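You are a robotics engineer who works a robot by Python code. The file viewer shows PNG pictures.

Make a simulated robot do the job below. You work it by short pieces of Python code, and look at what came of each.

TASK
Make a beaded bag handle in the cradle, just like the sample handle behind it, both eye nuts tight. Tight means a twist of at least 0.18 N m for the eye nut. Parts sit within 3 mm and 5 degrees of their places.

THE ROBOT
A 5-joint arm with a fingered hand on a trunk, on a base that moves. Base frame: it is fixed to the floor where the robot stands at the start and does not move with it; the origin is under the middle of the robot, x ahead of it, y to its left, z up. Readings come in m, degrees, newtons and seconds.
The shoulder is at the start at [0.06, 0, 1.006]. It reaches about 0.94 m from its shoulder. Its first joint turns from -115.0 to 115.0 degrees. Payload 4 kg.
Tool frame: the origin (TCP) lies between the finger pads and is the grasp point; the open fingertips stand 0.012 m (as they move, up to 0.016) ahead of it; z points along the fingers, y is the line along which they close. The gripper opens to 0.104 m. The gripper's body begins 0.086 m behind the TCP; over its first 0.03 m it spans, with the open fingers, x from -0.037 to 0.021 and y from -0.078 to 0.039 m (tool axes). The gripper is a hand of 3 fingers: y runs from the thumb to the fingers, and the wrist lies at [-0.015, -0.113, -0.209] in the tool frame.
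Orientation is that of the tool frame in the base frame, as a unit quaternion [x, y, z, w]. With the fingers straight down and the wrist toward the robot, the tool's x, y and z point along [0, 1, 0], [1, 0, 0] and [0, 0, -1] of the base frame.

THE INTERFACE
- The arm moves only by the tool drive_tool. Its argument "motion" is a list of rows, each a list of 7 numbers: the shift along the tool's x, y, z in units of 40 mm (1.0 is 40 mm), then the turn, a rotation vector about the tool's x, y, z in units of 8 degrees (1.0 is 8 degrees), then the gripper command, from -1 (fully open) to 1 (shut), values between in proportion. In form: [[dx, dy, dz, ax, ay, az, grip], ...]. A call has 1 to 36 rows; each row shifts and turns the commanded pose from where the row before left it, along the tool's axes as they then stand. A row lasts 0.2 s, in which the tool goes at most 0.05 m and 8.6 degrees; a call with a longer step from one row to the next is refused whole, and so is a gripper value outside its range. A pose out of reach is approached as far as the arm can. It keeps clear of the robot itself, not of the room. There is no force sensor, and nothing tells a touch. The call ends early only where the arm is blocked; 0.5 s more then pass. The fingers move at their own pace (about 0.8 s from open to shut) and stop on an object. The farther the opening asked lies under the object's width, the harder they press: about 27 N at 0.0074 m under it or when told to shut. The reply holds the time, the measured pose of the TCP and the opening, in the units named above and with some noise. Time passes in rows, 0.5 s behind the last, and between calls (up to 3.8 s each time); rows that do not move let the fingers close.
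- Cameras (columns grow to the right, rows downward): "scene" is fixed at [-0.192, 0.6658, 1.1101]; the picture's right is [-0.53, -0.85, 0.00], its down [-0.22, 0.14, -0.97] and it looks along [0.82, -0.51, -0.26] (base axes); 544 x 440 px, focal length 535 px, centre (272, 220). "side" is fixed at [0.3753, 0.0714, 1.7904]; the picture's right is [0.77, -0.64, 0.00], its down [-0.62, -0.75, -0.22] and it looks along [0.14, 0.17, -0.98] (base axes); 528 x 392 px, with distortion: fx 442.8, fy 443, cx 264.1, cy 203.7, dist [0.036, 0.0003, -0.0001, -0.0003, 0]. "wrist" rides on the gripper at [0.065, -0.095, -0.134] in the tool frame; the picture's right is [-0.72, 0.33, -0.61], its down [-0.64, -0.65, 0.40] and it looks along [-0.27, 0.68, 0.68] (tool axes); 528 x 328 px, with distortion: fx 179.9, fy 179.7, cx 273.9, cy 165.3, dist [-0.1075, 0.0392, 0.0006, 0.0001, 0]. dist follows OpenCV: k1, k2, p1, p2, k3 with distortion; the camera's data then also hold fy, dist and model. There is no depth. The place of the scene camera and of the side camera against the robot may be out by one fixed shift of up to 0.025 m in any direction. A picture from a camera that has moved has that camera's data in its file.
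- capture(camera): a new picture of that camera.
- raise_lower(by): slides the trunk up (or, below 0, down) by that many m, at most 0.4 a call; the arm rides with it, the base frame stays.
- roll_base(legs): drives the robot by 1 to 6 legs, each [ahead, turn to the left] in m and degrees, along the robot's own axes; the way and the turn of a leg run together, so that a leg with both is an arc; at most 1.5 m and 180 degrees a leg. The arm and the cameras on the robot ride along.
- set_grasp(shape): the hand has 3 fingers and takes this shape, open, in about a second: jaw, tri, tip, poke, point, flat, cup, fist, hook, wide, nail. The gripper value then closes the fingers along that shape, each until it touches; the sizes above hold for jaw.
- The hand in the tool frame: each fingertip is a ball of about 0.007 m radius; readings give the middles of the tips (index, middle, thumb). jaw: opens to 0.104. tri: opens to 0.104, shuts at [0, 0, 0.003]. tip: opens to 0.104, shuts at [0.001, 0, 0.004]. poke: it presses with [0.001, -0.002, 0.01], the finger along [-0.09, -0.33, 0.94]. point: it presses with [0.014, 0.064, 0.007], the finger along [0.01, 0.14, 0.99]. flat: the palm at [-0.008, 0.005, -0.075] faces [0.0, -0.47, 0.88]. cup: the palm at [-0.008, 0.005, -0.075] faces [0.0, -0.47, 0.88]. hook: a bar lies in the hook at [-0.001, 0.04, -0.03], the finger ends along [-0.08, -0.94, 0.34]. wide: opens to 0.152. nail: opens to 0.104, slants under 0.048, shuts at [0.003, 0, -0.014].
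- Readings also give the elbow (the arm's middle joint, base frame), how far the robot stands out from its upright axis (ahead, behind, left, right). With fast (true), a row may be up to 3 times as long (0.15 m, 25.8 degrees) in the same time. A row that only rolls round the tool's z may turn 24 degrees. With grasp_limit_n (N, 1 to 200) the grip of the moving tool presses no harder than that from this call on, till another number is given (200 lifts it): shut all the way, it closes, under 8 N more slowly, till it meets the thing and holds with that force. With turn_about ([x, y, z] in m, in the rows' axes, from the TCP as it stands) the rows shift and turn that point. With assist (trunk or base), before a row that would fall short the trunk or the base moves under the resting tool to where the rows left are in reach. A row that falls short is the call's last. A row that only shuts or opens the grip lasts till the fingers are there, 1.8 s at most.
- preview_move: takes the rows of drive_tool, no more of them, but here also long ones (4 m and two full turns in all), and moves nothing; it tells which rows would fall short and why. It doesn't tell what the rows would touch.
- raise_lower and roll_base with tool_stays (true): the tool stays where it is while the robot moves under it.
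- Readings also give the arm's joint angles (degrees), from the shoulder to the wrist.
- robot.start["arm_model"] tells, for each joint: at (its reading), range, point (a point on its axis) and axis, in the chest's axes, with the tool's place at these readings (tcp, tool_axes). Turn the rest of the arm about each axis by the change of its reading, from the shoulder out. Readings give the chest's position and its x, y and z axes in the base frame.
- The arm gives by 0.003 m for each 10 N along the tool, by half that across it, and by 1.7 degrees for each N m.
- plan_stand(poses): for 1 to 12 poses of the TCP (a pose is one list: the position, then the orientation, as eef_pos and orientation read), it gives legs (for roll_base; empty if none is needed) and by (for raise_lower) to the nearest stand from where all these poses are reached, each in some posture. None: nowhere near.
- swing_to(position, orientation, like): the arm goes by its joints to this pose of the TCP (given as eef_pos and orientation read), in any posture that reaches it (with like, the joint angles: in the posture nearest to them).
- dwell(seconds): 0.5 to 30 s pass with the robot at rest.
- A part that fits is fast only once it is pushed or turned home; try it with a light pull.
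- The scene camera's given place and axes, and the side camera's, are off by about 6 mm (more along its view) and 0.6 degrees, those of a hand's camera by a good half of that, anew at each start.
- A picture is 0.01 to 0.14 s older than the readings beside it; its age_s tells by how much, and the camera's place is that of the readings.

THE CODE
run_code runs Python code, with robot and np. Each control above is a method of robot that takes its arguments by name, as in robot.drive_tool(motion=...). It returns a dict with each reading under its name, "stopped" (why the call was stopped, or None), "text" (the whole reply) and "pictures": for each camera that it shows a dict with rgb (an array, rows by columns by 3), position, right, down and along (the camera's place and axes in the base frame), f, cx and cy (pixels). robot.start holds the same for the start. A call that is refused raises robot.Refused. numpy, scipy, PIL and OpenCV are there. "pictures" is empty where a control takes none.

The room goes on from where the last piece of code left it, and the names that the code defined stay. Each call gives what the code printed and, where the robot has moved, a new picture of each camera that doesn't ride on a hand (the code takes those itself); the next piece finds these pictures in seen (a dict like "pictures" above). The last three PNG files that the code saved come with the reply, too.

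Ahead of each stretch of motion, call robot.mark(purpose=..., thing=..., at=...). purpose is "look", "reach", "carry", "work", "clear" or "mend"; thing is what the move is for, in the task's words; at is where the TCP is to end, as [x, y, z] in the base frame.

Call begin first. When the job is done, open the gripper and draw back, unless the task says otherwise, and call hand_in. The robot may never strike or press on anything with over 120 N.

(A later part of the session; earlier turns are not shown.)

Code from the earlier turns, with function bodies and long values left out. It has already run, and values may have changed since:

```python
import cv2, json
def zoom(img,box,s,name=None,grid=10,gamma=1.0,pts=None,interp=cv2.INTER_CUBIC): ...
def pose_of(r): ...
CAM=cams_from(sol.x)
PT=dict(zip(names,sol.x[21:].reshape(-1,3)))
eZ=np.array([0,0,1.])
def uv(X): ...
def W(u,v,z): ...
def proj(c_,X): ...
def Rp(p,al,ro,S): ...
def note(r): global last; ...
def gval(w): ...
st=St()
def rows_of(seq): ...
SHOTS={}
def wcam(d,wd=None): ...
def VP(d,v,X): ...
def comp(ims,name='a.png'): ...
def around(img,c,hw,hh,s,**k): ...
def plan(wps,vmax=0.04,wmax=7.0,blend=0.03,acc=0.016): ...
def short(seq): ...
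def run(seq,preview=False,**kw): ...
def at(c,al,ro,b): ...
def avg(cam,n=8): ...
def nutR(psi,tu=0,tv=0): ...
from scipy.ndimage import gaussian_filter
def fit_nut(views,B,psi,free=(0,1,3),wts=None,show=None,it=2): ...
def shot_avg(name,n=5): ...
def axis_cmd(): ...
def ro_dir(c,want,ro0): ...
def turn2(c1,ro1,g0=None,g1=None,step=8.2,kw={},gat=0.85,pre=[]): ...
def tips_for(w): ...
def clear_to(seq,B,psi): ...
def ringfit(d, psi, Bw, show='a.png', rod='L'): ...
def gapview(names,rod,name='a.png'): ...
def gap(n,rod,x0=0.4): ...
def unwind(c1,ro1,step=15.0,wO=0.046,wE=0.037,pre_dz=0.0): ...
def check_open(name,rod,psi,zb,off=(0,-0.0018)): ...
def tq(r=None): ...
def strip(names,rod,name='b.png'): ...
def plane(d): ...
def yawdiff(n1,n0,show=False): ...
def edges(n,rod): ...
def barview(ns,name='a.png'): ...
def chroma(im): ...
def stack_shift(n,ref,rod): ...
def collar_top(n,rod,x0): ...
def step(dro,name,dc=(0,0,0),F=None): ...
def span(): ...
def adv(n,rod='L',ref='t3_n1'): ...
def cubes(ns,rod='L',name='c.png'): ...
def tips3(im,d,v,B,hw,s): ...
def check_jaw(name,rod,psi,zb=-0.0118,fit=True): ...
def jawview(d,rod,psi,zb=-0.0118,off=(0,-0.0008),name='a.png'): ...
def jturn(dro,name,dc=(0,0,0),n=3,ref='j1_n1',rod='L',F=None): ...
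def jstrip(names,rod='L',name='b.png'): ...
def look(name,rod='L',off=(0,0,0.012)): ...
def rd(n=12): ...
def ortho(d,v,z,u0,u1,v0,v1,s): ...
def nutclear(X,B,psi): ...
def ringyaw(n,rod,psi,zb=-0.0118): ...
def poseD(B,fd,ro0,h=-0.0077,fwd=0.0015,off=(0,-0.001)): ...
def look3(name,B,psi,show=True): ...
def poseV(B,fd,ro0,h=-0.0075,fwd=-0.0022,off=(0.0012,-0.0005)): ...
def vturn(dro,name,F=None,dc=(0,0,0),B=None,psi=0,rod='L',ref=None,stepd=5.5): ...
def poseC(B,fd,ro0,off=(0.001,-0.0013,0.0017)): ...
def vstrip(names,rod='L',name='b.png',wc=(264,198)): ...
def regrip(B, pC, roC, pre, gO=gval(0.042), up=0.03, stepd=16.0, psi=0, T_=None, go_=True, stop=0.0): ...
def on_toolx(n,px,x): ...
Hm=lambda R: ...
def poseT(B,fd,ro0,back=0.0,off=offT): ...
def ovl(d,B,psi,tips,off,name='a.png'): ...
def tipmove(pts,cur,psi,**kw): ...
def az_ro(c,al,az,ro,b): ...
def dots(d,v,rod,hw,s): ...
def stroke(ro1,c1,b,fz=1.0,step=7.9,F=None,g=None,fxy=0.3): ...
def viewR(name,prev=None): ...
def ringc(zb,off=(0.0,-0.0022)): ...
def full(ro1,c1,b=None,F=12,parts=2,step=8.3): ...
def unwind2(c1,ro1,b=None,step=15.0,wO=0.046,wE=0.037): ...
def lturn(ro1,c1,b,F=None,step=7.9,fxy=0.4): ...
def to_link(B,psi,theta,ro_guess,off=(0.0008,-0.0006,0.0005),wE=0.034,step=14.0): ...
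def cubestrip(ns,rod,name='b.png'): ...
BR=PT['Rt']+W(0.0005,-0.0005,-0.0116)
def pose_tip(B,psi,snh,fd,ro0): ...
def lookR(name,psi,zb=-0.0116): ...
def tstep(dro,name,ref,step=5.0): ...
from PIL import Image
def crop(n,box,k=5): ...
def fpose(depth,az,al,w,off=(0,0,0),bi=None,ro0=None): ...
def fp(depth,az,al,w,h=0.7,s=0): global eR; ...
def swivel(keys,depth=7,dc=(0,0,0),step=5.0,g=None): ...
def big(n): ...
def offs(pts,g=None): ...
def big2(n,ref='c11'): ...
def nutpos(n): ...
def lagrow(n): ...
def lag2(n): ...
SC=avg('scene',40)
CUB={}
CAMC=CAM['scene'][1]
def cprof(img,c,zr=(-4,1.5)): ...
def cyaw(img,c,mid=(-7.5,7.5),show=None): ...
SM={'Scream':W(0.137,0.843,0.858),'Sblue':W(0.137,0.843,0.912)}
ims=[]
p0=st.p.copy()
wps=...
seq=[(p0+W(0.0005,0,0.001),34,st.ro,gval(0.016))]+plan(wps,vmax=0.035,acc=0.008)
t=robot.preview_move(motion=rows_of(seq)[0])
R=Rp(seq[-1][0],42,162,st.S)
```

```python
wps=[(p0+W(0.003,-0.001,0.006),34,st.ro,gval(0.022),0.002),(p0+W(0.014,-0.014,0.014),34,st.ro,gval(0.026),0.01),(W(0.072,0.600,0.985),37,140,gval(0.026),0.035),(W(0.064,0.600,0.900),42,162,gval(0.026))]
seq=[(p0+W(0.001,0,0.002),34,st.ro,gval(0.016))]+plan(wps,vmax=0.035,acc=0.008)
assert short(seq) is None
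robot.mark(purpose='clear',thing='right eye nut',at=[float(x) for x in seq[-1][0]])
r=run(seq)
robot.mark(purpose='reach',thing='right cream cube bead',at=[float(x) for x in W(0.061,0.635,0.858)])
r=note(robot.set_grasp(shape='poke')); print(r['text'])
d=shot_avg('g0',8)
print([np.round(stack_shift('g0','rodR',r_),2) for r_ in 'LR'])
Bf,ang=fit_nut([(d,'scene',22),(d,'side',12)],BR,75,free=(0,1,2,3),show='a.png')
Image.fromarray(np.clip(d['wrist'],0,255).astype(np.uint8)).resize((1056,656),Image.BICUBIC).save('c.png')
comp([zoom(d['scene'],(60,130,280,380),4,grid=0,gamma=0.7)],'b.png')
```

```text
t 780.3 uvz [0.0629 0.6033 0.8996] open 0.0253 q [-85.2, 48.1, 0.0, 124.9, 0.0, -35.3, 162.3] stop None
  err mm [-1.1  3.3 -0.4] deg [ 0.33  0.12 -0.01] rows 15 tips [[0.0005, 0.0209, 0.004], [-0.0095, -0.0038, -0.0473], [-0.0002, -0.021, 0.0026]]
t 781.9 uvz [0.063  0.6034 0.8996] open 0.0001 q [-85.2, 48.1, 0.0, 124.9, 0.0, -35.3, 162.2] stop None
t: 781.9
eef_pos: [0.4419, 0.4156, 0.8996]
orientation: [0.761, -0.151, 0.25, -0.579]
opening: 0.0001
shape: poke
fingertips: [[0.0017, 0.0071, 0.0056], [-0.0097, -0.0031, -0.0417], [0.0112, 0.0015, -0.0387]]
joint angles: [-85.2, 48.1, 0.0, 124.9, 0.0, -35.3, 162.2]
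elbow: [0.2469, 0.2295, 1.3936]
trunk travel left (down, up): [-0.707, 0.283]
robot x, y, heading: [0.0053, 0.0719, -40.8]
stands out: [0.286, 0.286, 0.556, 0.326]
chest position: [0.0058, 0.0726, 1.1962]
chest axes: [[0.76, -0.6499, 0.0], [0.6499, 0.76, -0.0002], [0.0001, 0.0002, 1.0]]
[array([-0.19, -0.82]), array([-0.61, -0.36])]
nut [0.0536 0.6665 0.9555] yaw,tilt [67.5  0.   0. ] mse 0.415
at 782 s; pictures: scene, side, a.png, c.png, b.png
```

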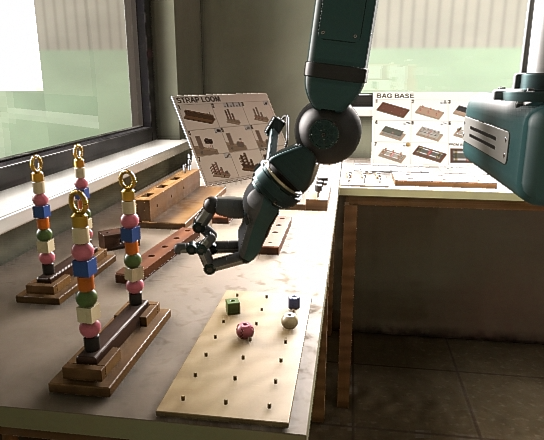

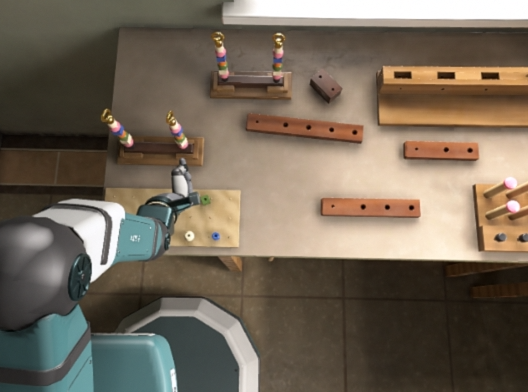

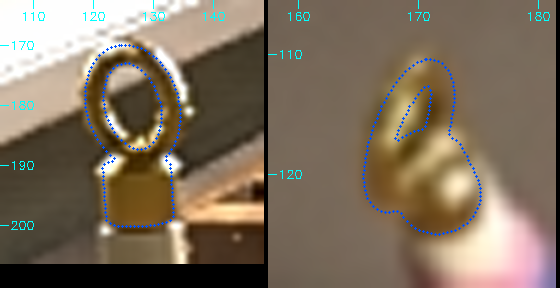

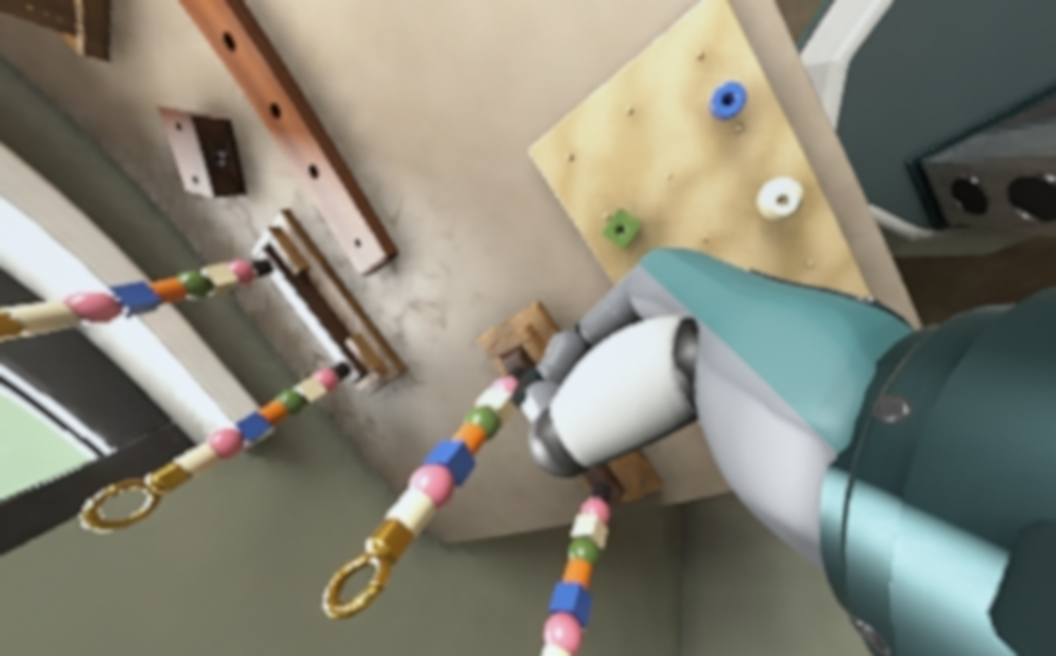

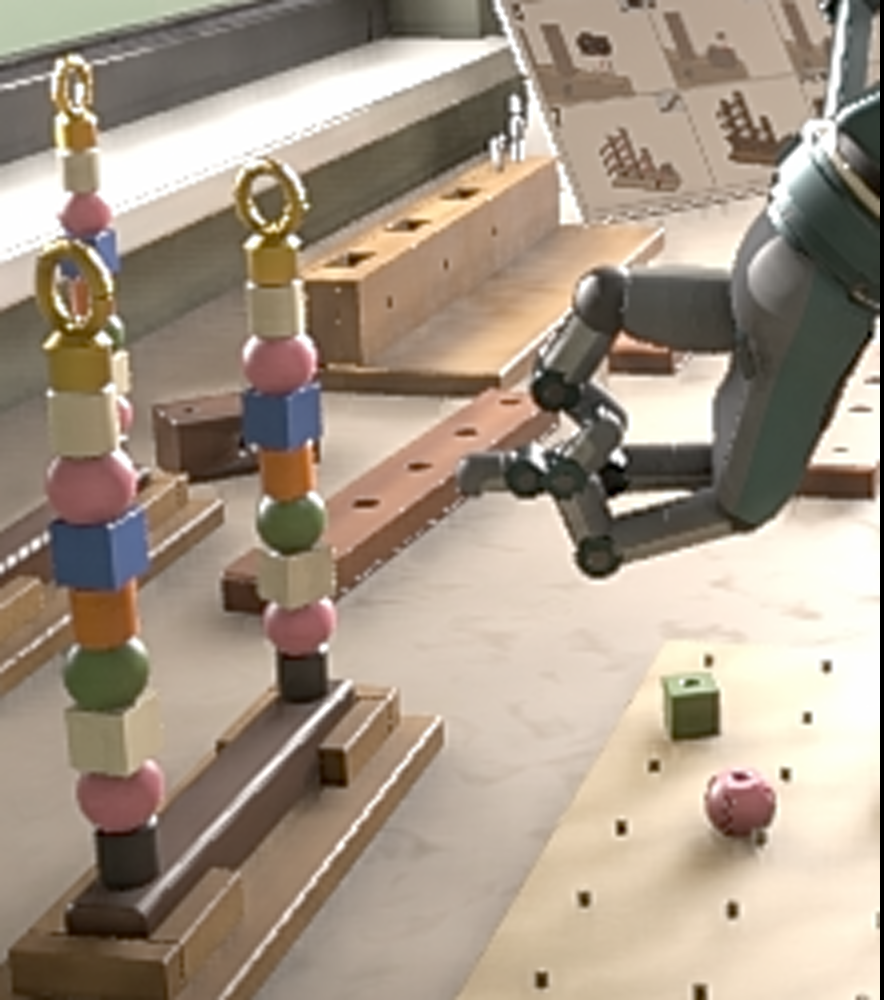

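```python
st.g=-1.0; bP=np.array([0.0017,0.0071,0.0056]); CRc=W(0.054,0.667,0.858)
eP=W(-0.001,0.003,0)
def pk(c,du,dv,dz=2): return at(c+W(du,dv,dz)/1000-eP,42,162,bP)
wps=[(pk(CRc,-8,-36,4),42,162,-1.0,0.012),(pk(CRc,-4.5,-24),42,162,-1.0)]
seq=plan(wps,vmax=0.025,acc=0.007); assert short(seq) is None
robot.mark(purpose='reach',thing='right cream cube bead',at=[float(x) for x in seq[-1][0]])
r=run(seq)
def cview(n,rod='R',c=None):
    d=shot_avg(n,10); c=CUB[rod+'cream'] if c is None else c
    pm,Rm=pose_of(last); bl=pm+st.R@np.array(last['fingertips'][0]); print('ball rel cube',np.round(uv(bl-c)*1000,1),'shift',[np.round(stack_shift(n,'g0',r_),2) for r_ in 'LR'])
    o=[cyaw(d['scene'],CUB[rod+k]) for k in('cream','blue')]; print([x[:3] for x in o])
    comp([around(d['scene'],proj('scene',c)[0]+[6,0],26,22,11,gamma=0.7),zoom(d['wrist'],(235,165,300,225),8,grid=10,gamma=0.9),np.vstack([o[1][3],o[0][3]])],'a.png'); return d
d=cview('g1','R',CRc)
```

```text
t 783.8 uvz [0.0481 0.6371 0.866 ] open 0.0001 q [-87.0, 55.1, 0.0, 116.0, 0.0, -33.5, 162.2] stop None
  err mm [ 0.1  1.6 -1.6] deg [ 0.29  0.11 -0.07] rows 7 tips [[0.0027, 0.0003, 0.0028], [-0.0089, -0.0025, -0.0472], [0.0066, -0.0033, -0.0403]]
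ball rel cube [ -3.7 -26.7   7.7] shift [array([0.  , 0.01]), array([ 0.  , -0.05])]
[(np.float64(33.2), np.float64(26.0), np.float64(0.7)), (np.float64(9.8), np.float64(24.1), np.float64(-0.8))]
at 784 s; pictures: scene, side, a.png
```

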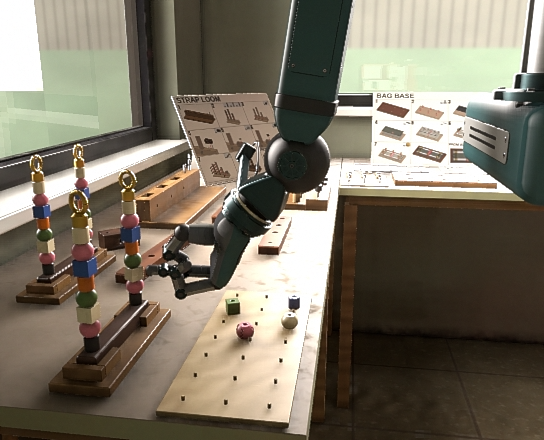

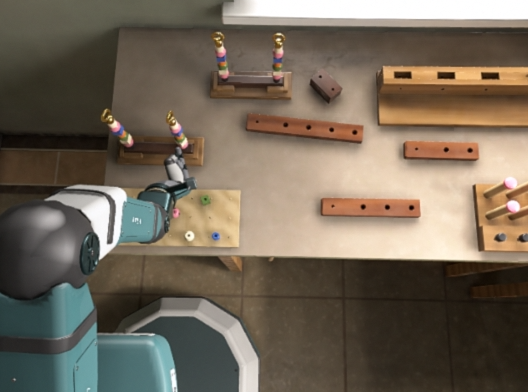

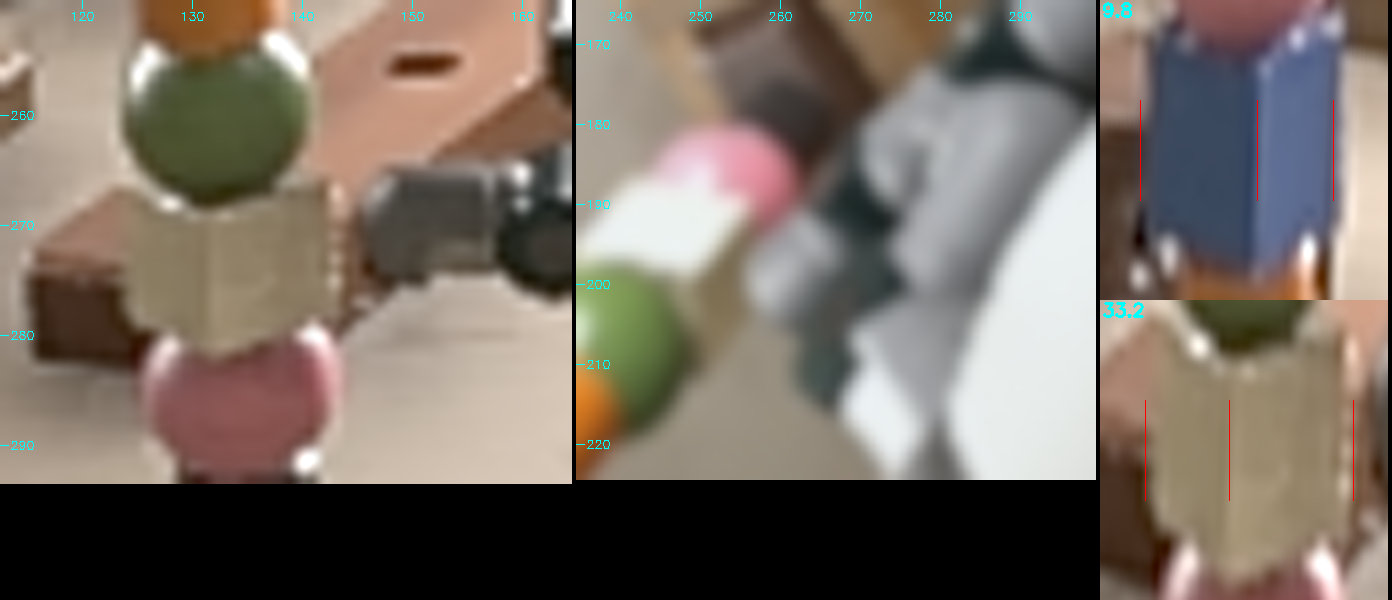

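```python
def wire(d,v,c,yaw,bl,hw,k):
    ctr=VP(d,v,(c+bl)[None]/2)[0]; x0,y0=int(ctr[0]-hw),int(ctr[1]-hw)
    im=zoom(d[v],(x0,y0,x0+2*hw,y0+2*hw),k,grid=0,gamma=0.8).copy()
    Rn=nutR(yaw); P=np.array([c+Rn@np.array([i,j,l])*0.009 for l in(-1,1) for i,j in((-1,-1),(1,-1),(1,1),(-1,1))])
    q=((VP(d,v,P)-[x0,y0]+0.5)*k).astype(int)
    for a,b in[(0,1),(1,2),(2,3),(3,0),(4,5),(5,6),(6,7),(7,4),(0,4),(1,5),(2,6),(3,7)]: cv2.line(im,tuple(map(int,q[a])),tuple(map(int,q[b])),(0,0,255),1)
    C=wcam(d)[1] if v=='wrist' else CAM[v][1]; n=bl-C; n/=np.linalg.norm(n); e1=np.cross(n,eZ); e1/=np.linalg.norm(e1); e2=np.cross(n,e1)
    T=np.linspace(0,2*np.pi,40); q=((VP(d,v,bl+0.007*(np.cos(T)[:,None]*e1+np.sin(T)[:,None]*e2))-[x0,y0]+0.5)*k).astype(np.int32)
    cv2.polylines(im,[q],True,(255,0,0),1); return im
def ballw(): return pose_of(last)[0]+st.R@np.array(last['fingertips'][0])
bl=ballw()
comp([wire(d,'scene',CRc,-33,bl,24,14),wire(d,'wrist',CRc,-33,bl,24,14)],'a.png')
```

```text
at 784 s; pictures: a.png
```

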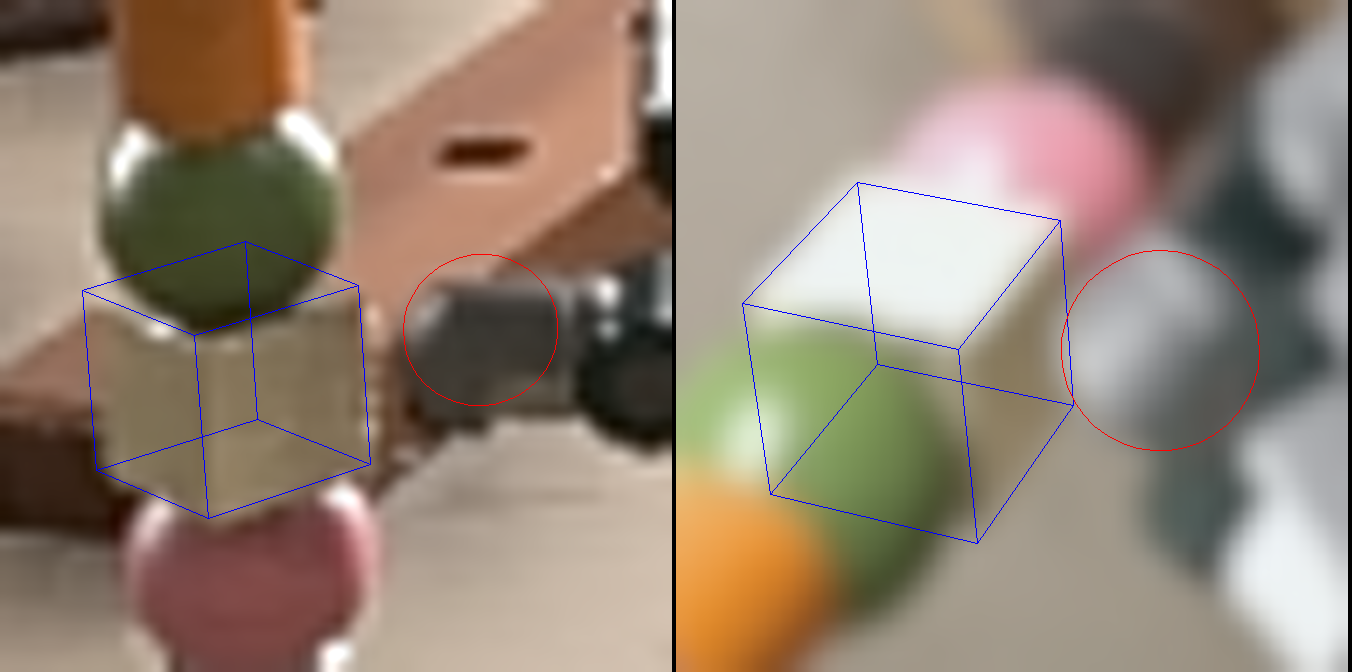

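```python
CRc=CRc+W(0.001,-0.0007,0)
pts=[(0.4,2,-2.5),(1.0,4.8,-4.6),(1.8,6.6,-5),(3.0,7.6,-5),(4.5,8.3,-5),(6.0,8.9,-5),(7.5,9.4,-5)]
seq=offs(pts); robot.mark(purpose='work',thing='right cream cube bead (turn it square)',at=[float(x) for x in seq[-1][0]])
r=run(seq)
d=cview('g2','R',CRc); bl=ballw()
comp([wire(d,'scene',CRc,-10,bl,24,14),wire(d,'wrist',CRc,-10,bl,24,14)],'b.png')
```

```text
t 785.6 uvz [0.0541 0.647  0.8623] open 0.0001 q [-86.4, 56.5, 0.0, 113.5, 0.0, -32.4, 162.1] stop None
  err mm [-1.4  2.1 -0.3] deg [0.33 0.13 0.03] rows 7 tips [[0.0019, 0.0013, 0.0024], [-0.0089, -0.0025, -0.0472], [0.0066, -0.0033, -0.0403]]
ball rel cube [  0.9 -16.9   2.9] shift [array([ 2.43, -7.01]), array([ 2.25, -7.03])]
[(np.float64(-15.0), np.float64(26.6), np.float64(-2.5)), (np.float64(0.5), np.float64(17.8), np.float64(0.9))]
at 786 s; pictures: scene, side, a.png, b.png
```

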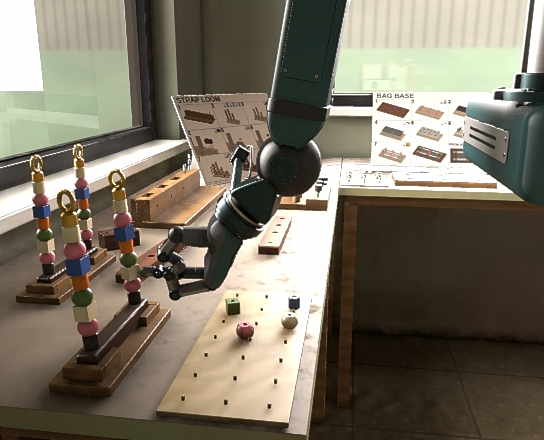

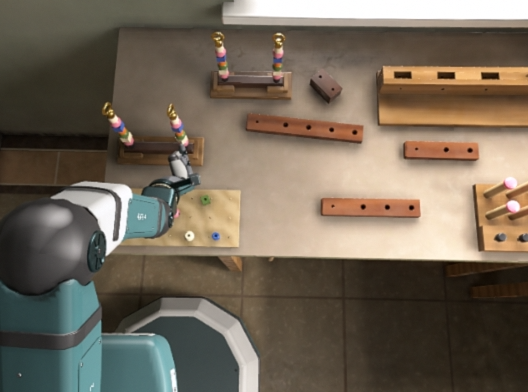

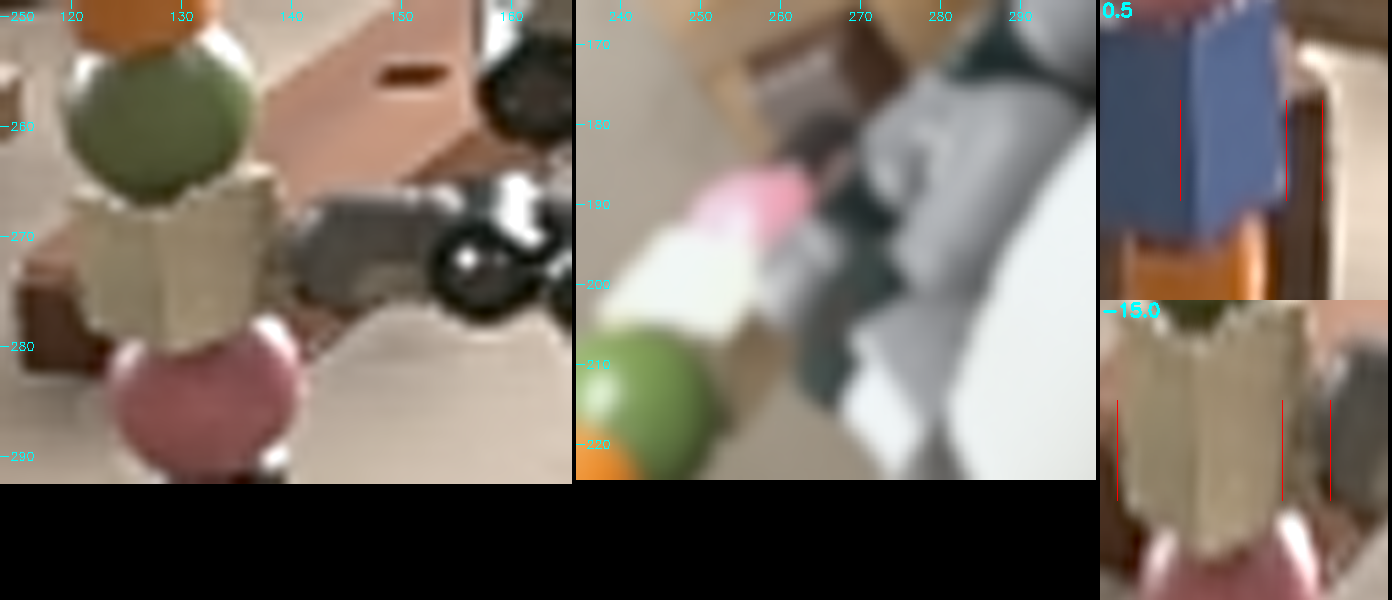

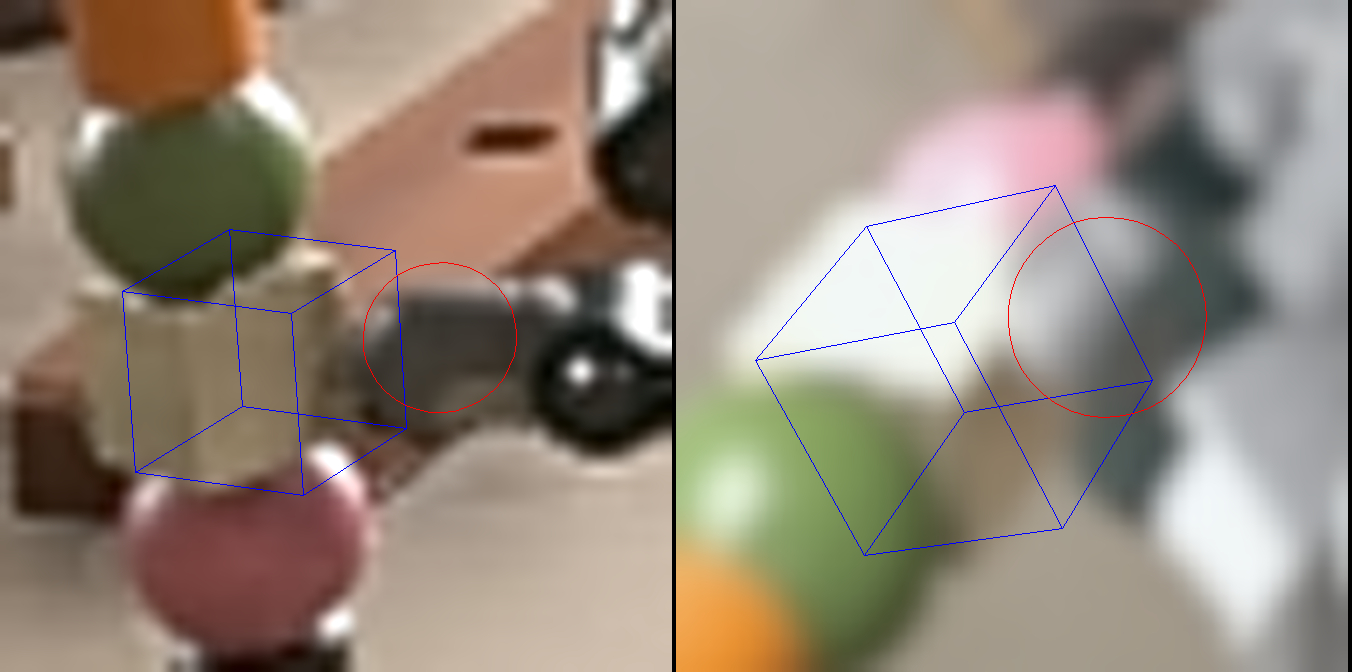

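```python
pts=[(0.3,0.7,0),(0.8,1.4,0),(1.5,2.0,0),(2.2,2.3,0)]
r=run(offs(pts))
def cview2(n,rod='R'):
    d=shot_avg(n,10); sh=nutpos(n); print('px shift',sh)
    k=0 if rod=='L' else 1; lean=-(sh[k][0]-nutpos('g0')[k][0])*(1.10 if rod=='L' else 1.33)/0.9/125   # rad toward +v
    cs={kk:CUB[rod+kk]+W(0,lean*(CUB[rod+kk][2]-0.793),0) for kk in('cream','blue')}
    o=[cyaw(d['scene'],cs[kk],mid=(-5,5.5)) for kk in('cream','blue')]; print('lean deg',round(np.degrees(lean),1),[x[:3] for x in o],'ball rel cube',np.round(uv(ballw()-cs['cream'])*1000,1))
    comp([around(d['scene'],proj('scene',cs['cream'])[0]+[6,0],26,22,11,gamma=0.7),zoom(d['wrist'],(232,175,282,225),11,grid=10,gamma=1.1),np.vstack([o[1][3],o[0][3]])],'a.png'); return d
d=cview2('g3')
```

```text
t 786.5 uvz [0.0561 0.6479 0.861 ] open 0.0001 q [-86.1, 56.5, 0.0, 113.2, 0.0, -31.8, 162.3] stop None
  err mm [-1.6  0.7 -1.6] deg [0.07 0.15 0.01] rows 4 tips [[0.0019, 0.0013, 0.0024], [-0.0089, -0.0025, -0.0472], [0.0066, -0.0033, -0.0403]]
px shift [(np.float64(-8.5), np.float64(-1.25)), (np.float64(-7.5), np.float64(-0.75))]
lean deg 4.9 [(np.float64(30.7), np.float64(23.8), np.float64(1.0)), (np.float64(19.5), np.float64(26.0), np.float64(2.2))] ball rel cube [  3.1 -22.5   1.7]
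at 787 s; pictures: scene, side, a.png
```

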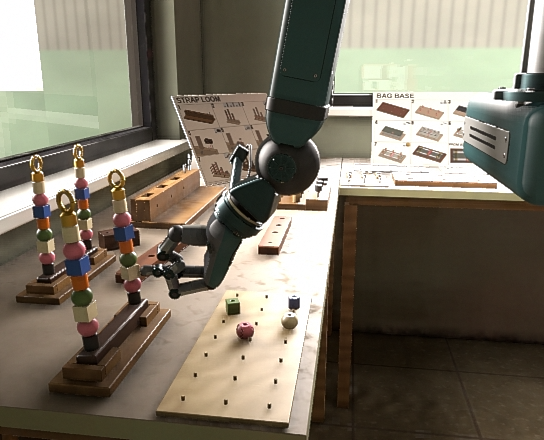

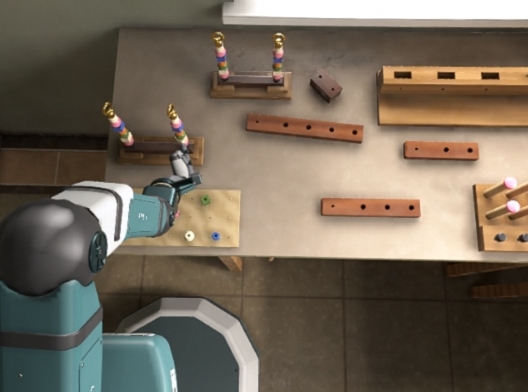

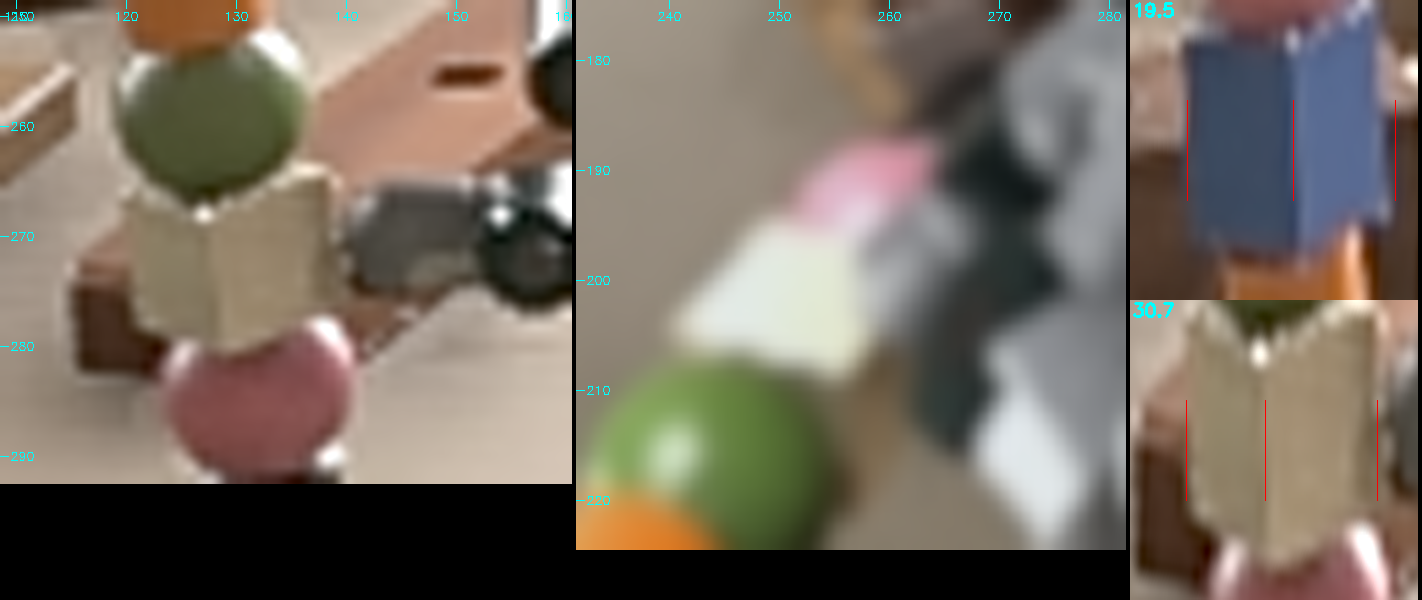

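```python
for n in('g0','g1','g2','g3','c13','c14','c15'): print(n,nutpos(n))
sc=avg('scene',24); wr=avg('wrist',24)
comp([zoom(SHOTS['g2']['scene'],(125,258,155,285),20,grid=5,gamma=0.6),zoom(sc,(125,258,155,285),20,grid=5,gamma=0.6),zoom(wr,(240,188,272,218),18,grid=5,gamma=1.2)],'a.png')
barview(['g0','g2','g3'],'b.png')
```

```text
g0 [(np.float64(-0.75), np.float64(0.25)), (np.float64(-0.25), np.float64(0.5))]
g1 [(np.float64(-0.75), np.float64(0.25)), (np.float64(-0.25), np.float64(0.5))]
g2 [(np.float64(-8.25), np.float64(-1.0)), (np.float64(-7.25), np.float64(-0.75))]
g3 [(np.float64(-8.5), np.float64(-1.25)), (np.float64(-7.5), np.float64(-0.75))]
c13 [(np.float64(9.25), np.float64(0.5)), (np.float64(7.25), np.float64(0.0))]
c14 [(np.float64(10.0), np.float64(0.75)), (np.float64(7.75), np.float64(0.0))]
c15 [(np.float64(9.5), np.float64(0.5)), (np.float64(7.25), np.float64(0.0))]
at 787 s; pictures: a.png, b.png
```

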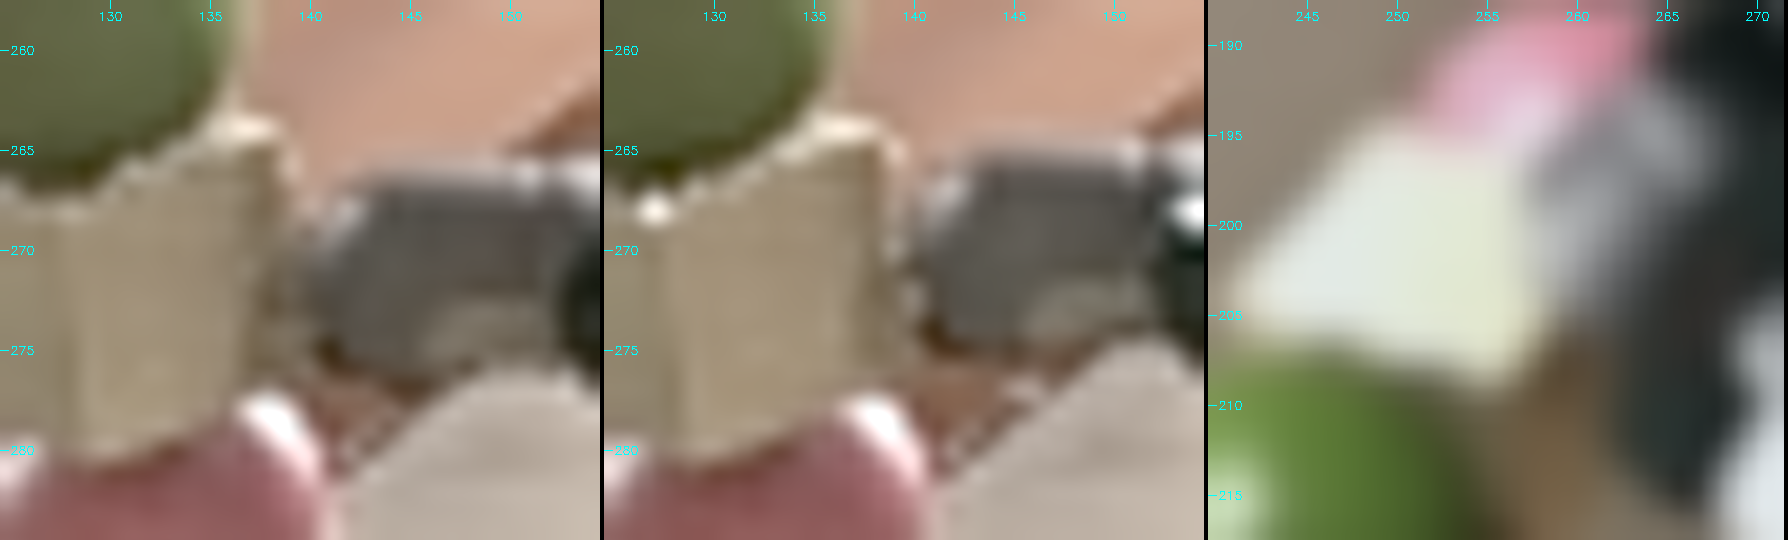

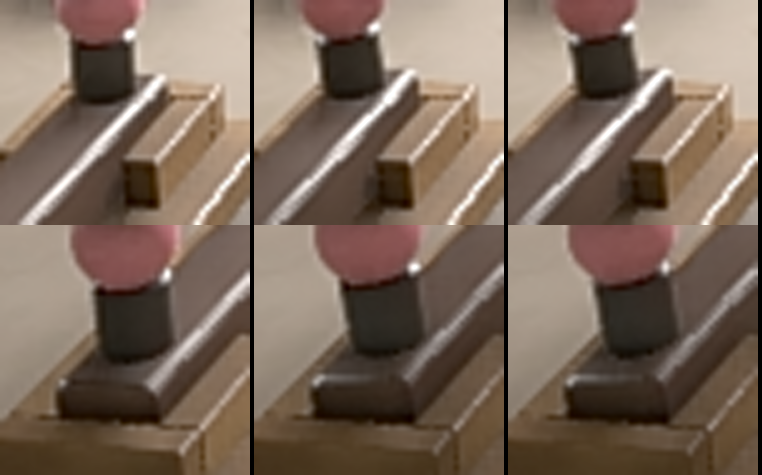

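```python
pts=[(0.3,0.7,0),(0.9,1.4,0),(1.6,2.0,0),(2.2,2.4,0)]
r=run(offs(pts))
d=cview2('g4')
def rings(ns): comp([zoom(SHOTS[n]['scene'],(104,162,144,204),8,grid=0,gamma=0.7) for n in ns],'b.png')
rings(['g1','g2','g3','g4'])
```

```text
t 787.8 uvz [0.0595 0.6503 0.8602] open 0.0001 q [-86.0, 56.6, 0.0, 112.7, 0.0, -31.4, 162.1] stop None
  err mm [-0.3  0.7 -2.4] deg [ 0.06  0.02 -0.04] rows 4 tips [[0.0019, -0.0015, 0.0036], [-0.0089, -0.0025, -0.0472], [0.0066, -0.0033, -0.0403]]
px shift [(np.float64(-9.25), np.float64(-1.25)), (np.float64(-8.0), np.float64(-0.75))]
lean deg 5.2 [(np.float64(30.4), np.float64(23.0), np.float64(0.8)), (np.float64(18.3), np.float64(25.7), np.float64(2.3))] ball rel cube [  5.8 -18.8   3.3]
at 788 s; pictures: scene, side, a.png, b.png
```

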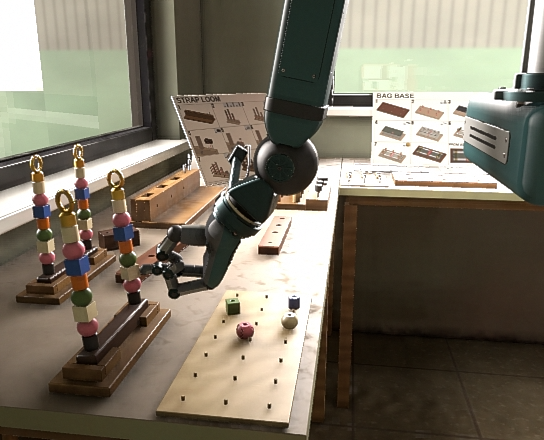

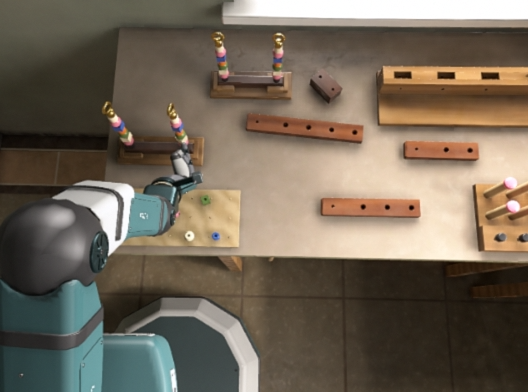

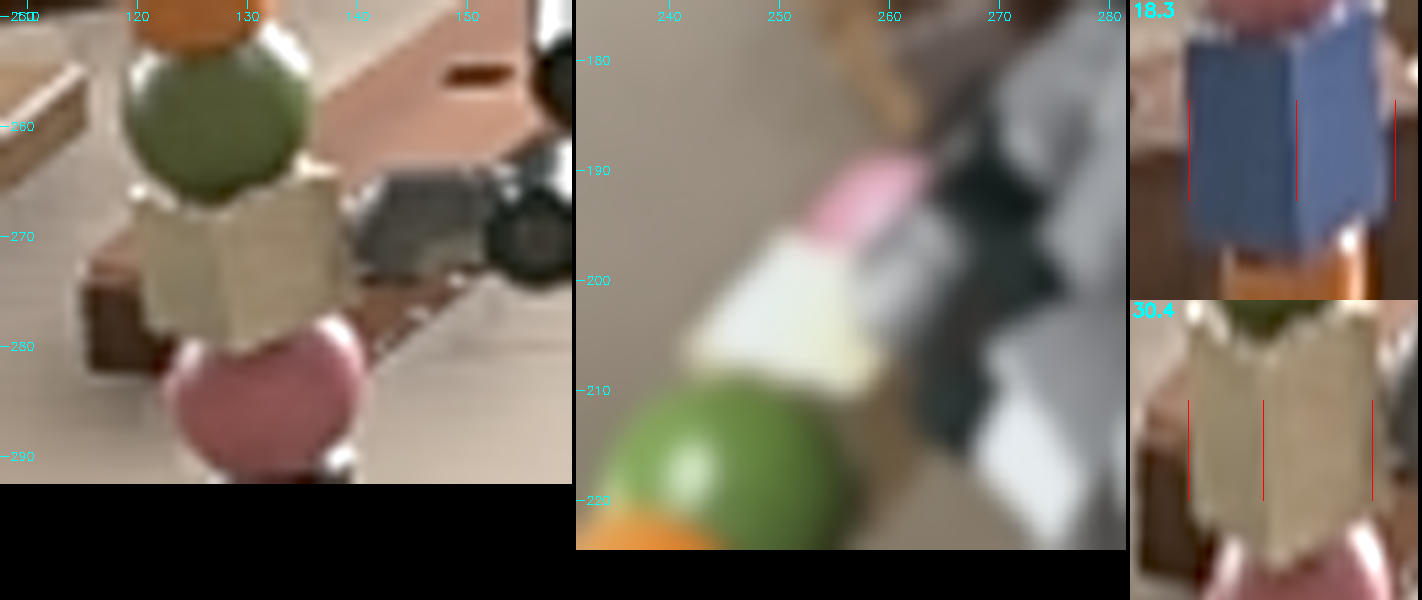

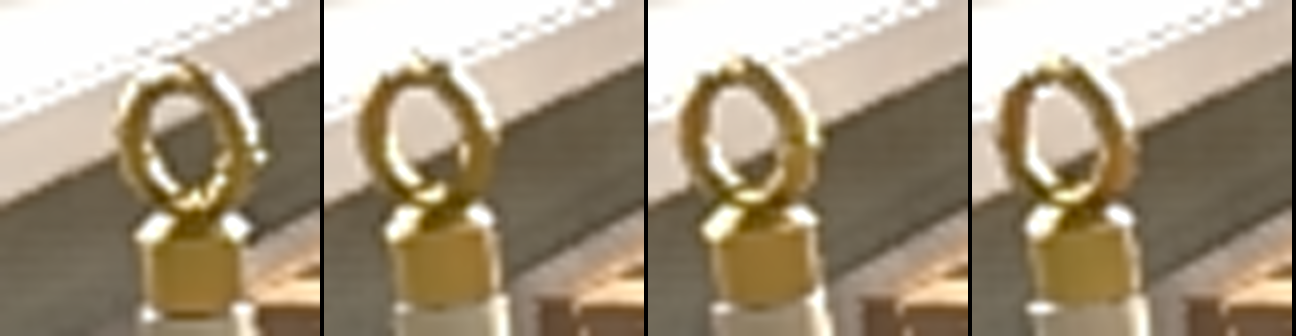

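```python
pts=[(-1,-2.0,0),(-4.5,-2.8,-0.3),(-8.3,-2.5,-0.6),(-10.2,-1.5,-0.8),(-9.6,0,-0.8),(-8.7,1.2,-0.8),(-7.9,2.2,-0.8),(-7.2,3.0,-0.8),(-6.7,3.6,-0.8)]
seq=offs(pts); robot.mark(purpose='work',thing='right cream cube bead (turn it square)',at=[float(x) for x in seq[-1][0]])
r=run(seq)
d=cview2('g5'); rings(['g1','g4','g5'])
```

```text
t 790.1 uvz [0.0497 0.6491 0.86  ] open 0.0001 q [-86.8, 56.8, 0.0, 112.6, 0.0, -31.2, 162.4] stop None
  err mm [-3.4 -4.1 -1.8] deg [-0.24  0.16 -0.08] rows 9 tips [[0.0023, 0.0014, 0.0032], [-0.0089, -0.0025, -0.0472], [0.0066, -0.0033, -0.0403]]
px shift [(np.float64(-10.0), np.float64(-1.25)), (np.float64(-9.0), np.float64(-0.75))]
lean deg 5.9 [(np.float64(13.0), np.float64(27.0), np.float64(-2.4)), (np.float64(19.1), np.float64(25.4), np.float64(2.7))] ball rel cube [ -2.9 -21.6   0.5]
at 790 s; pictures: scene, side, a.png, b.png
```

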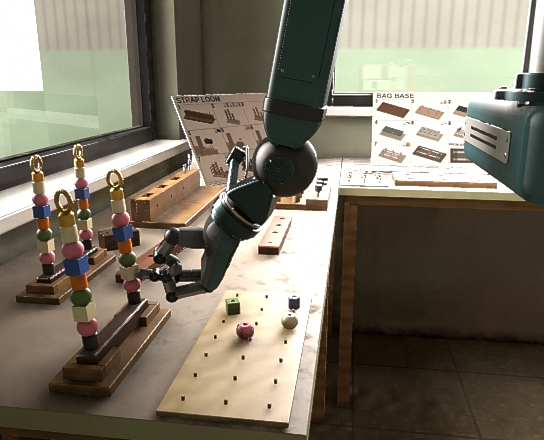

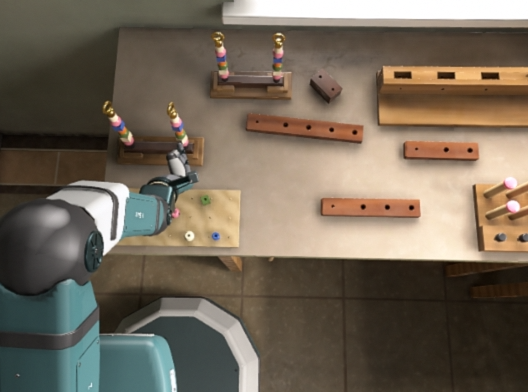

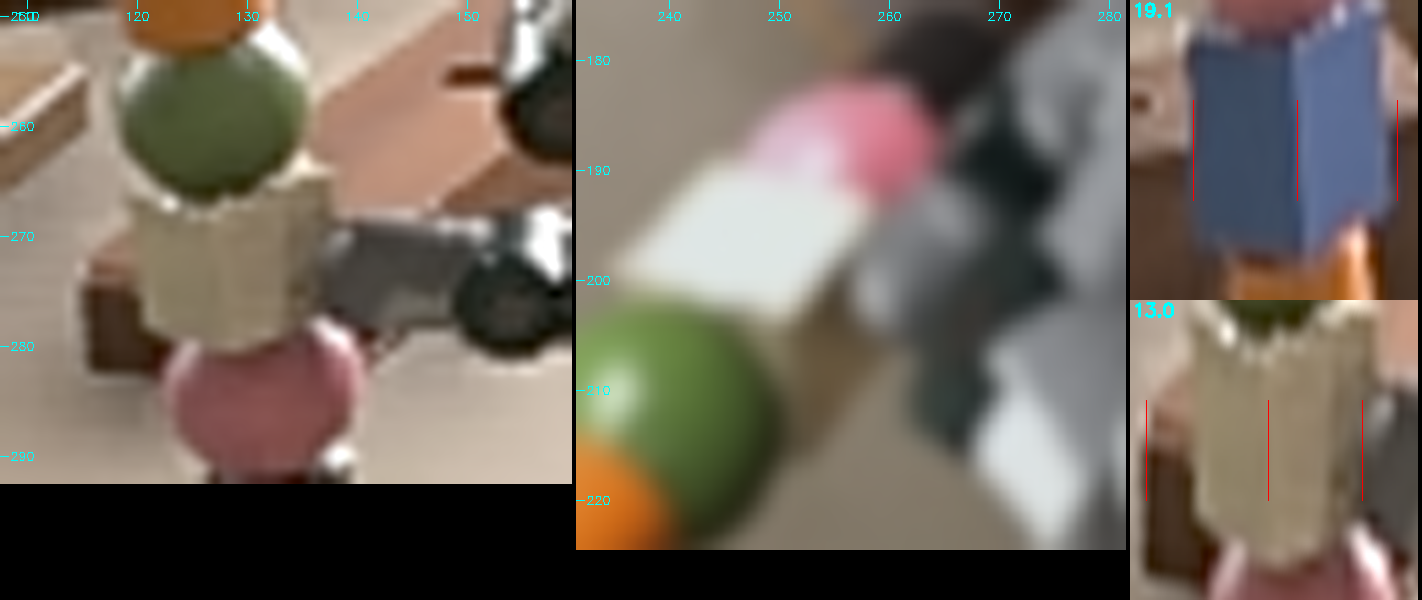

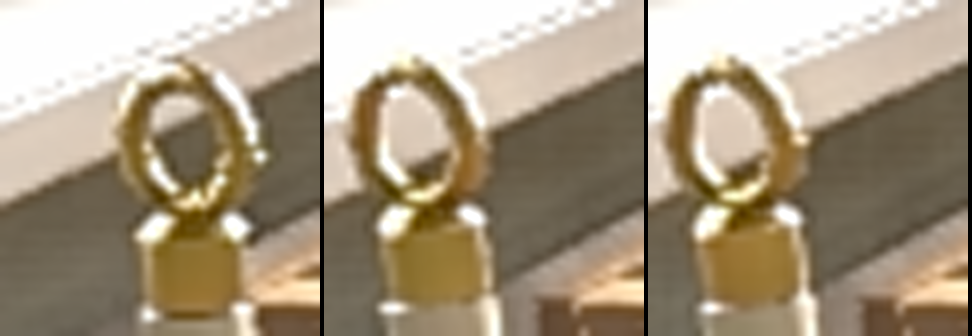

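```python
pts=[(-0.8,-2.0,0),(-1.8,-5,0),(-2.3,-7.5,0),(-2.5,-9.5,0),(-2.5,-11.3,0),(-2.5,-13,0),(-2.5,-14.5,0),(-2.5,-16,0),(-2.5,-18,0),(-2.5,-21,0)]
seq=offs(pts); robot.mark(purpose='clear',thing='right cream cube bead',at=[float(x) for x in seq[-1][0]])
r=run(seq)
d=cview2('g6'); rings(['g1','g5','g6']); barview(['rodR','g0','g6'],'c.png')
print([np.round(stack_shift('g6','g0',r_),2) for r_ in 'LR'])
```

```text
t 792.6 uvz [0.0494 0.6346 0.8607] open 0.0001 q [-86.8, 56.0, 0.0, 115.8, 0.0, -34.0, 162.4] stop None
  err mm [-1.3  2.4 -1.1] deg [ 0.12  0.21 -0.41] rows 10 tips [[0.0023, 0.0014, 0.0032], [-0.0089, -0.0025, -0.0472], [0.0066, -0.0033, -0.0403]]
px shift [(np.float64(0.5), np.float64(0.0)), (np.float64(0.0), np.float64(0.25))]
lean deg -0.2 [(np.float64(36.2), np.float64(25.0), np.float64(1.3)), (np.float64(10.4), np.float64(24.2), np.float64(-0.6))] ball rel cube [ -3.3 -29.3   1.2]
[array([0.1, 1.4]), array([0.31, 0.56])]
at 793 s; pictures: scene, side, a.png, b.png, c.png
```

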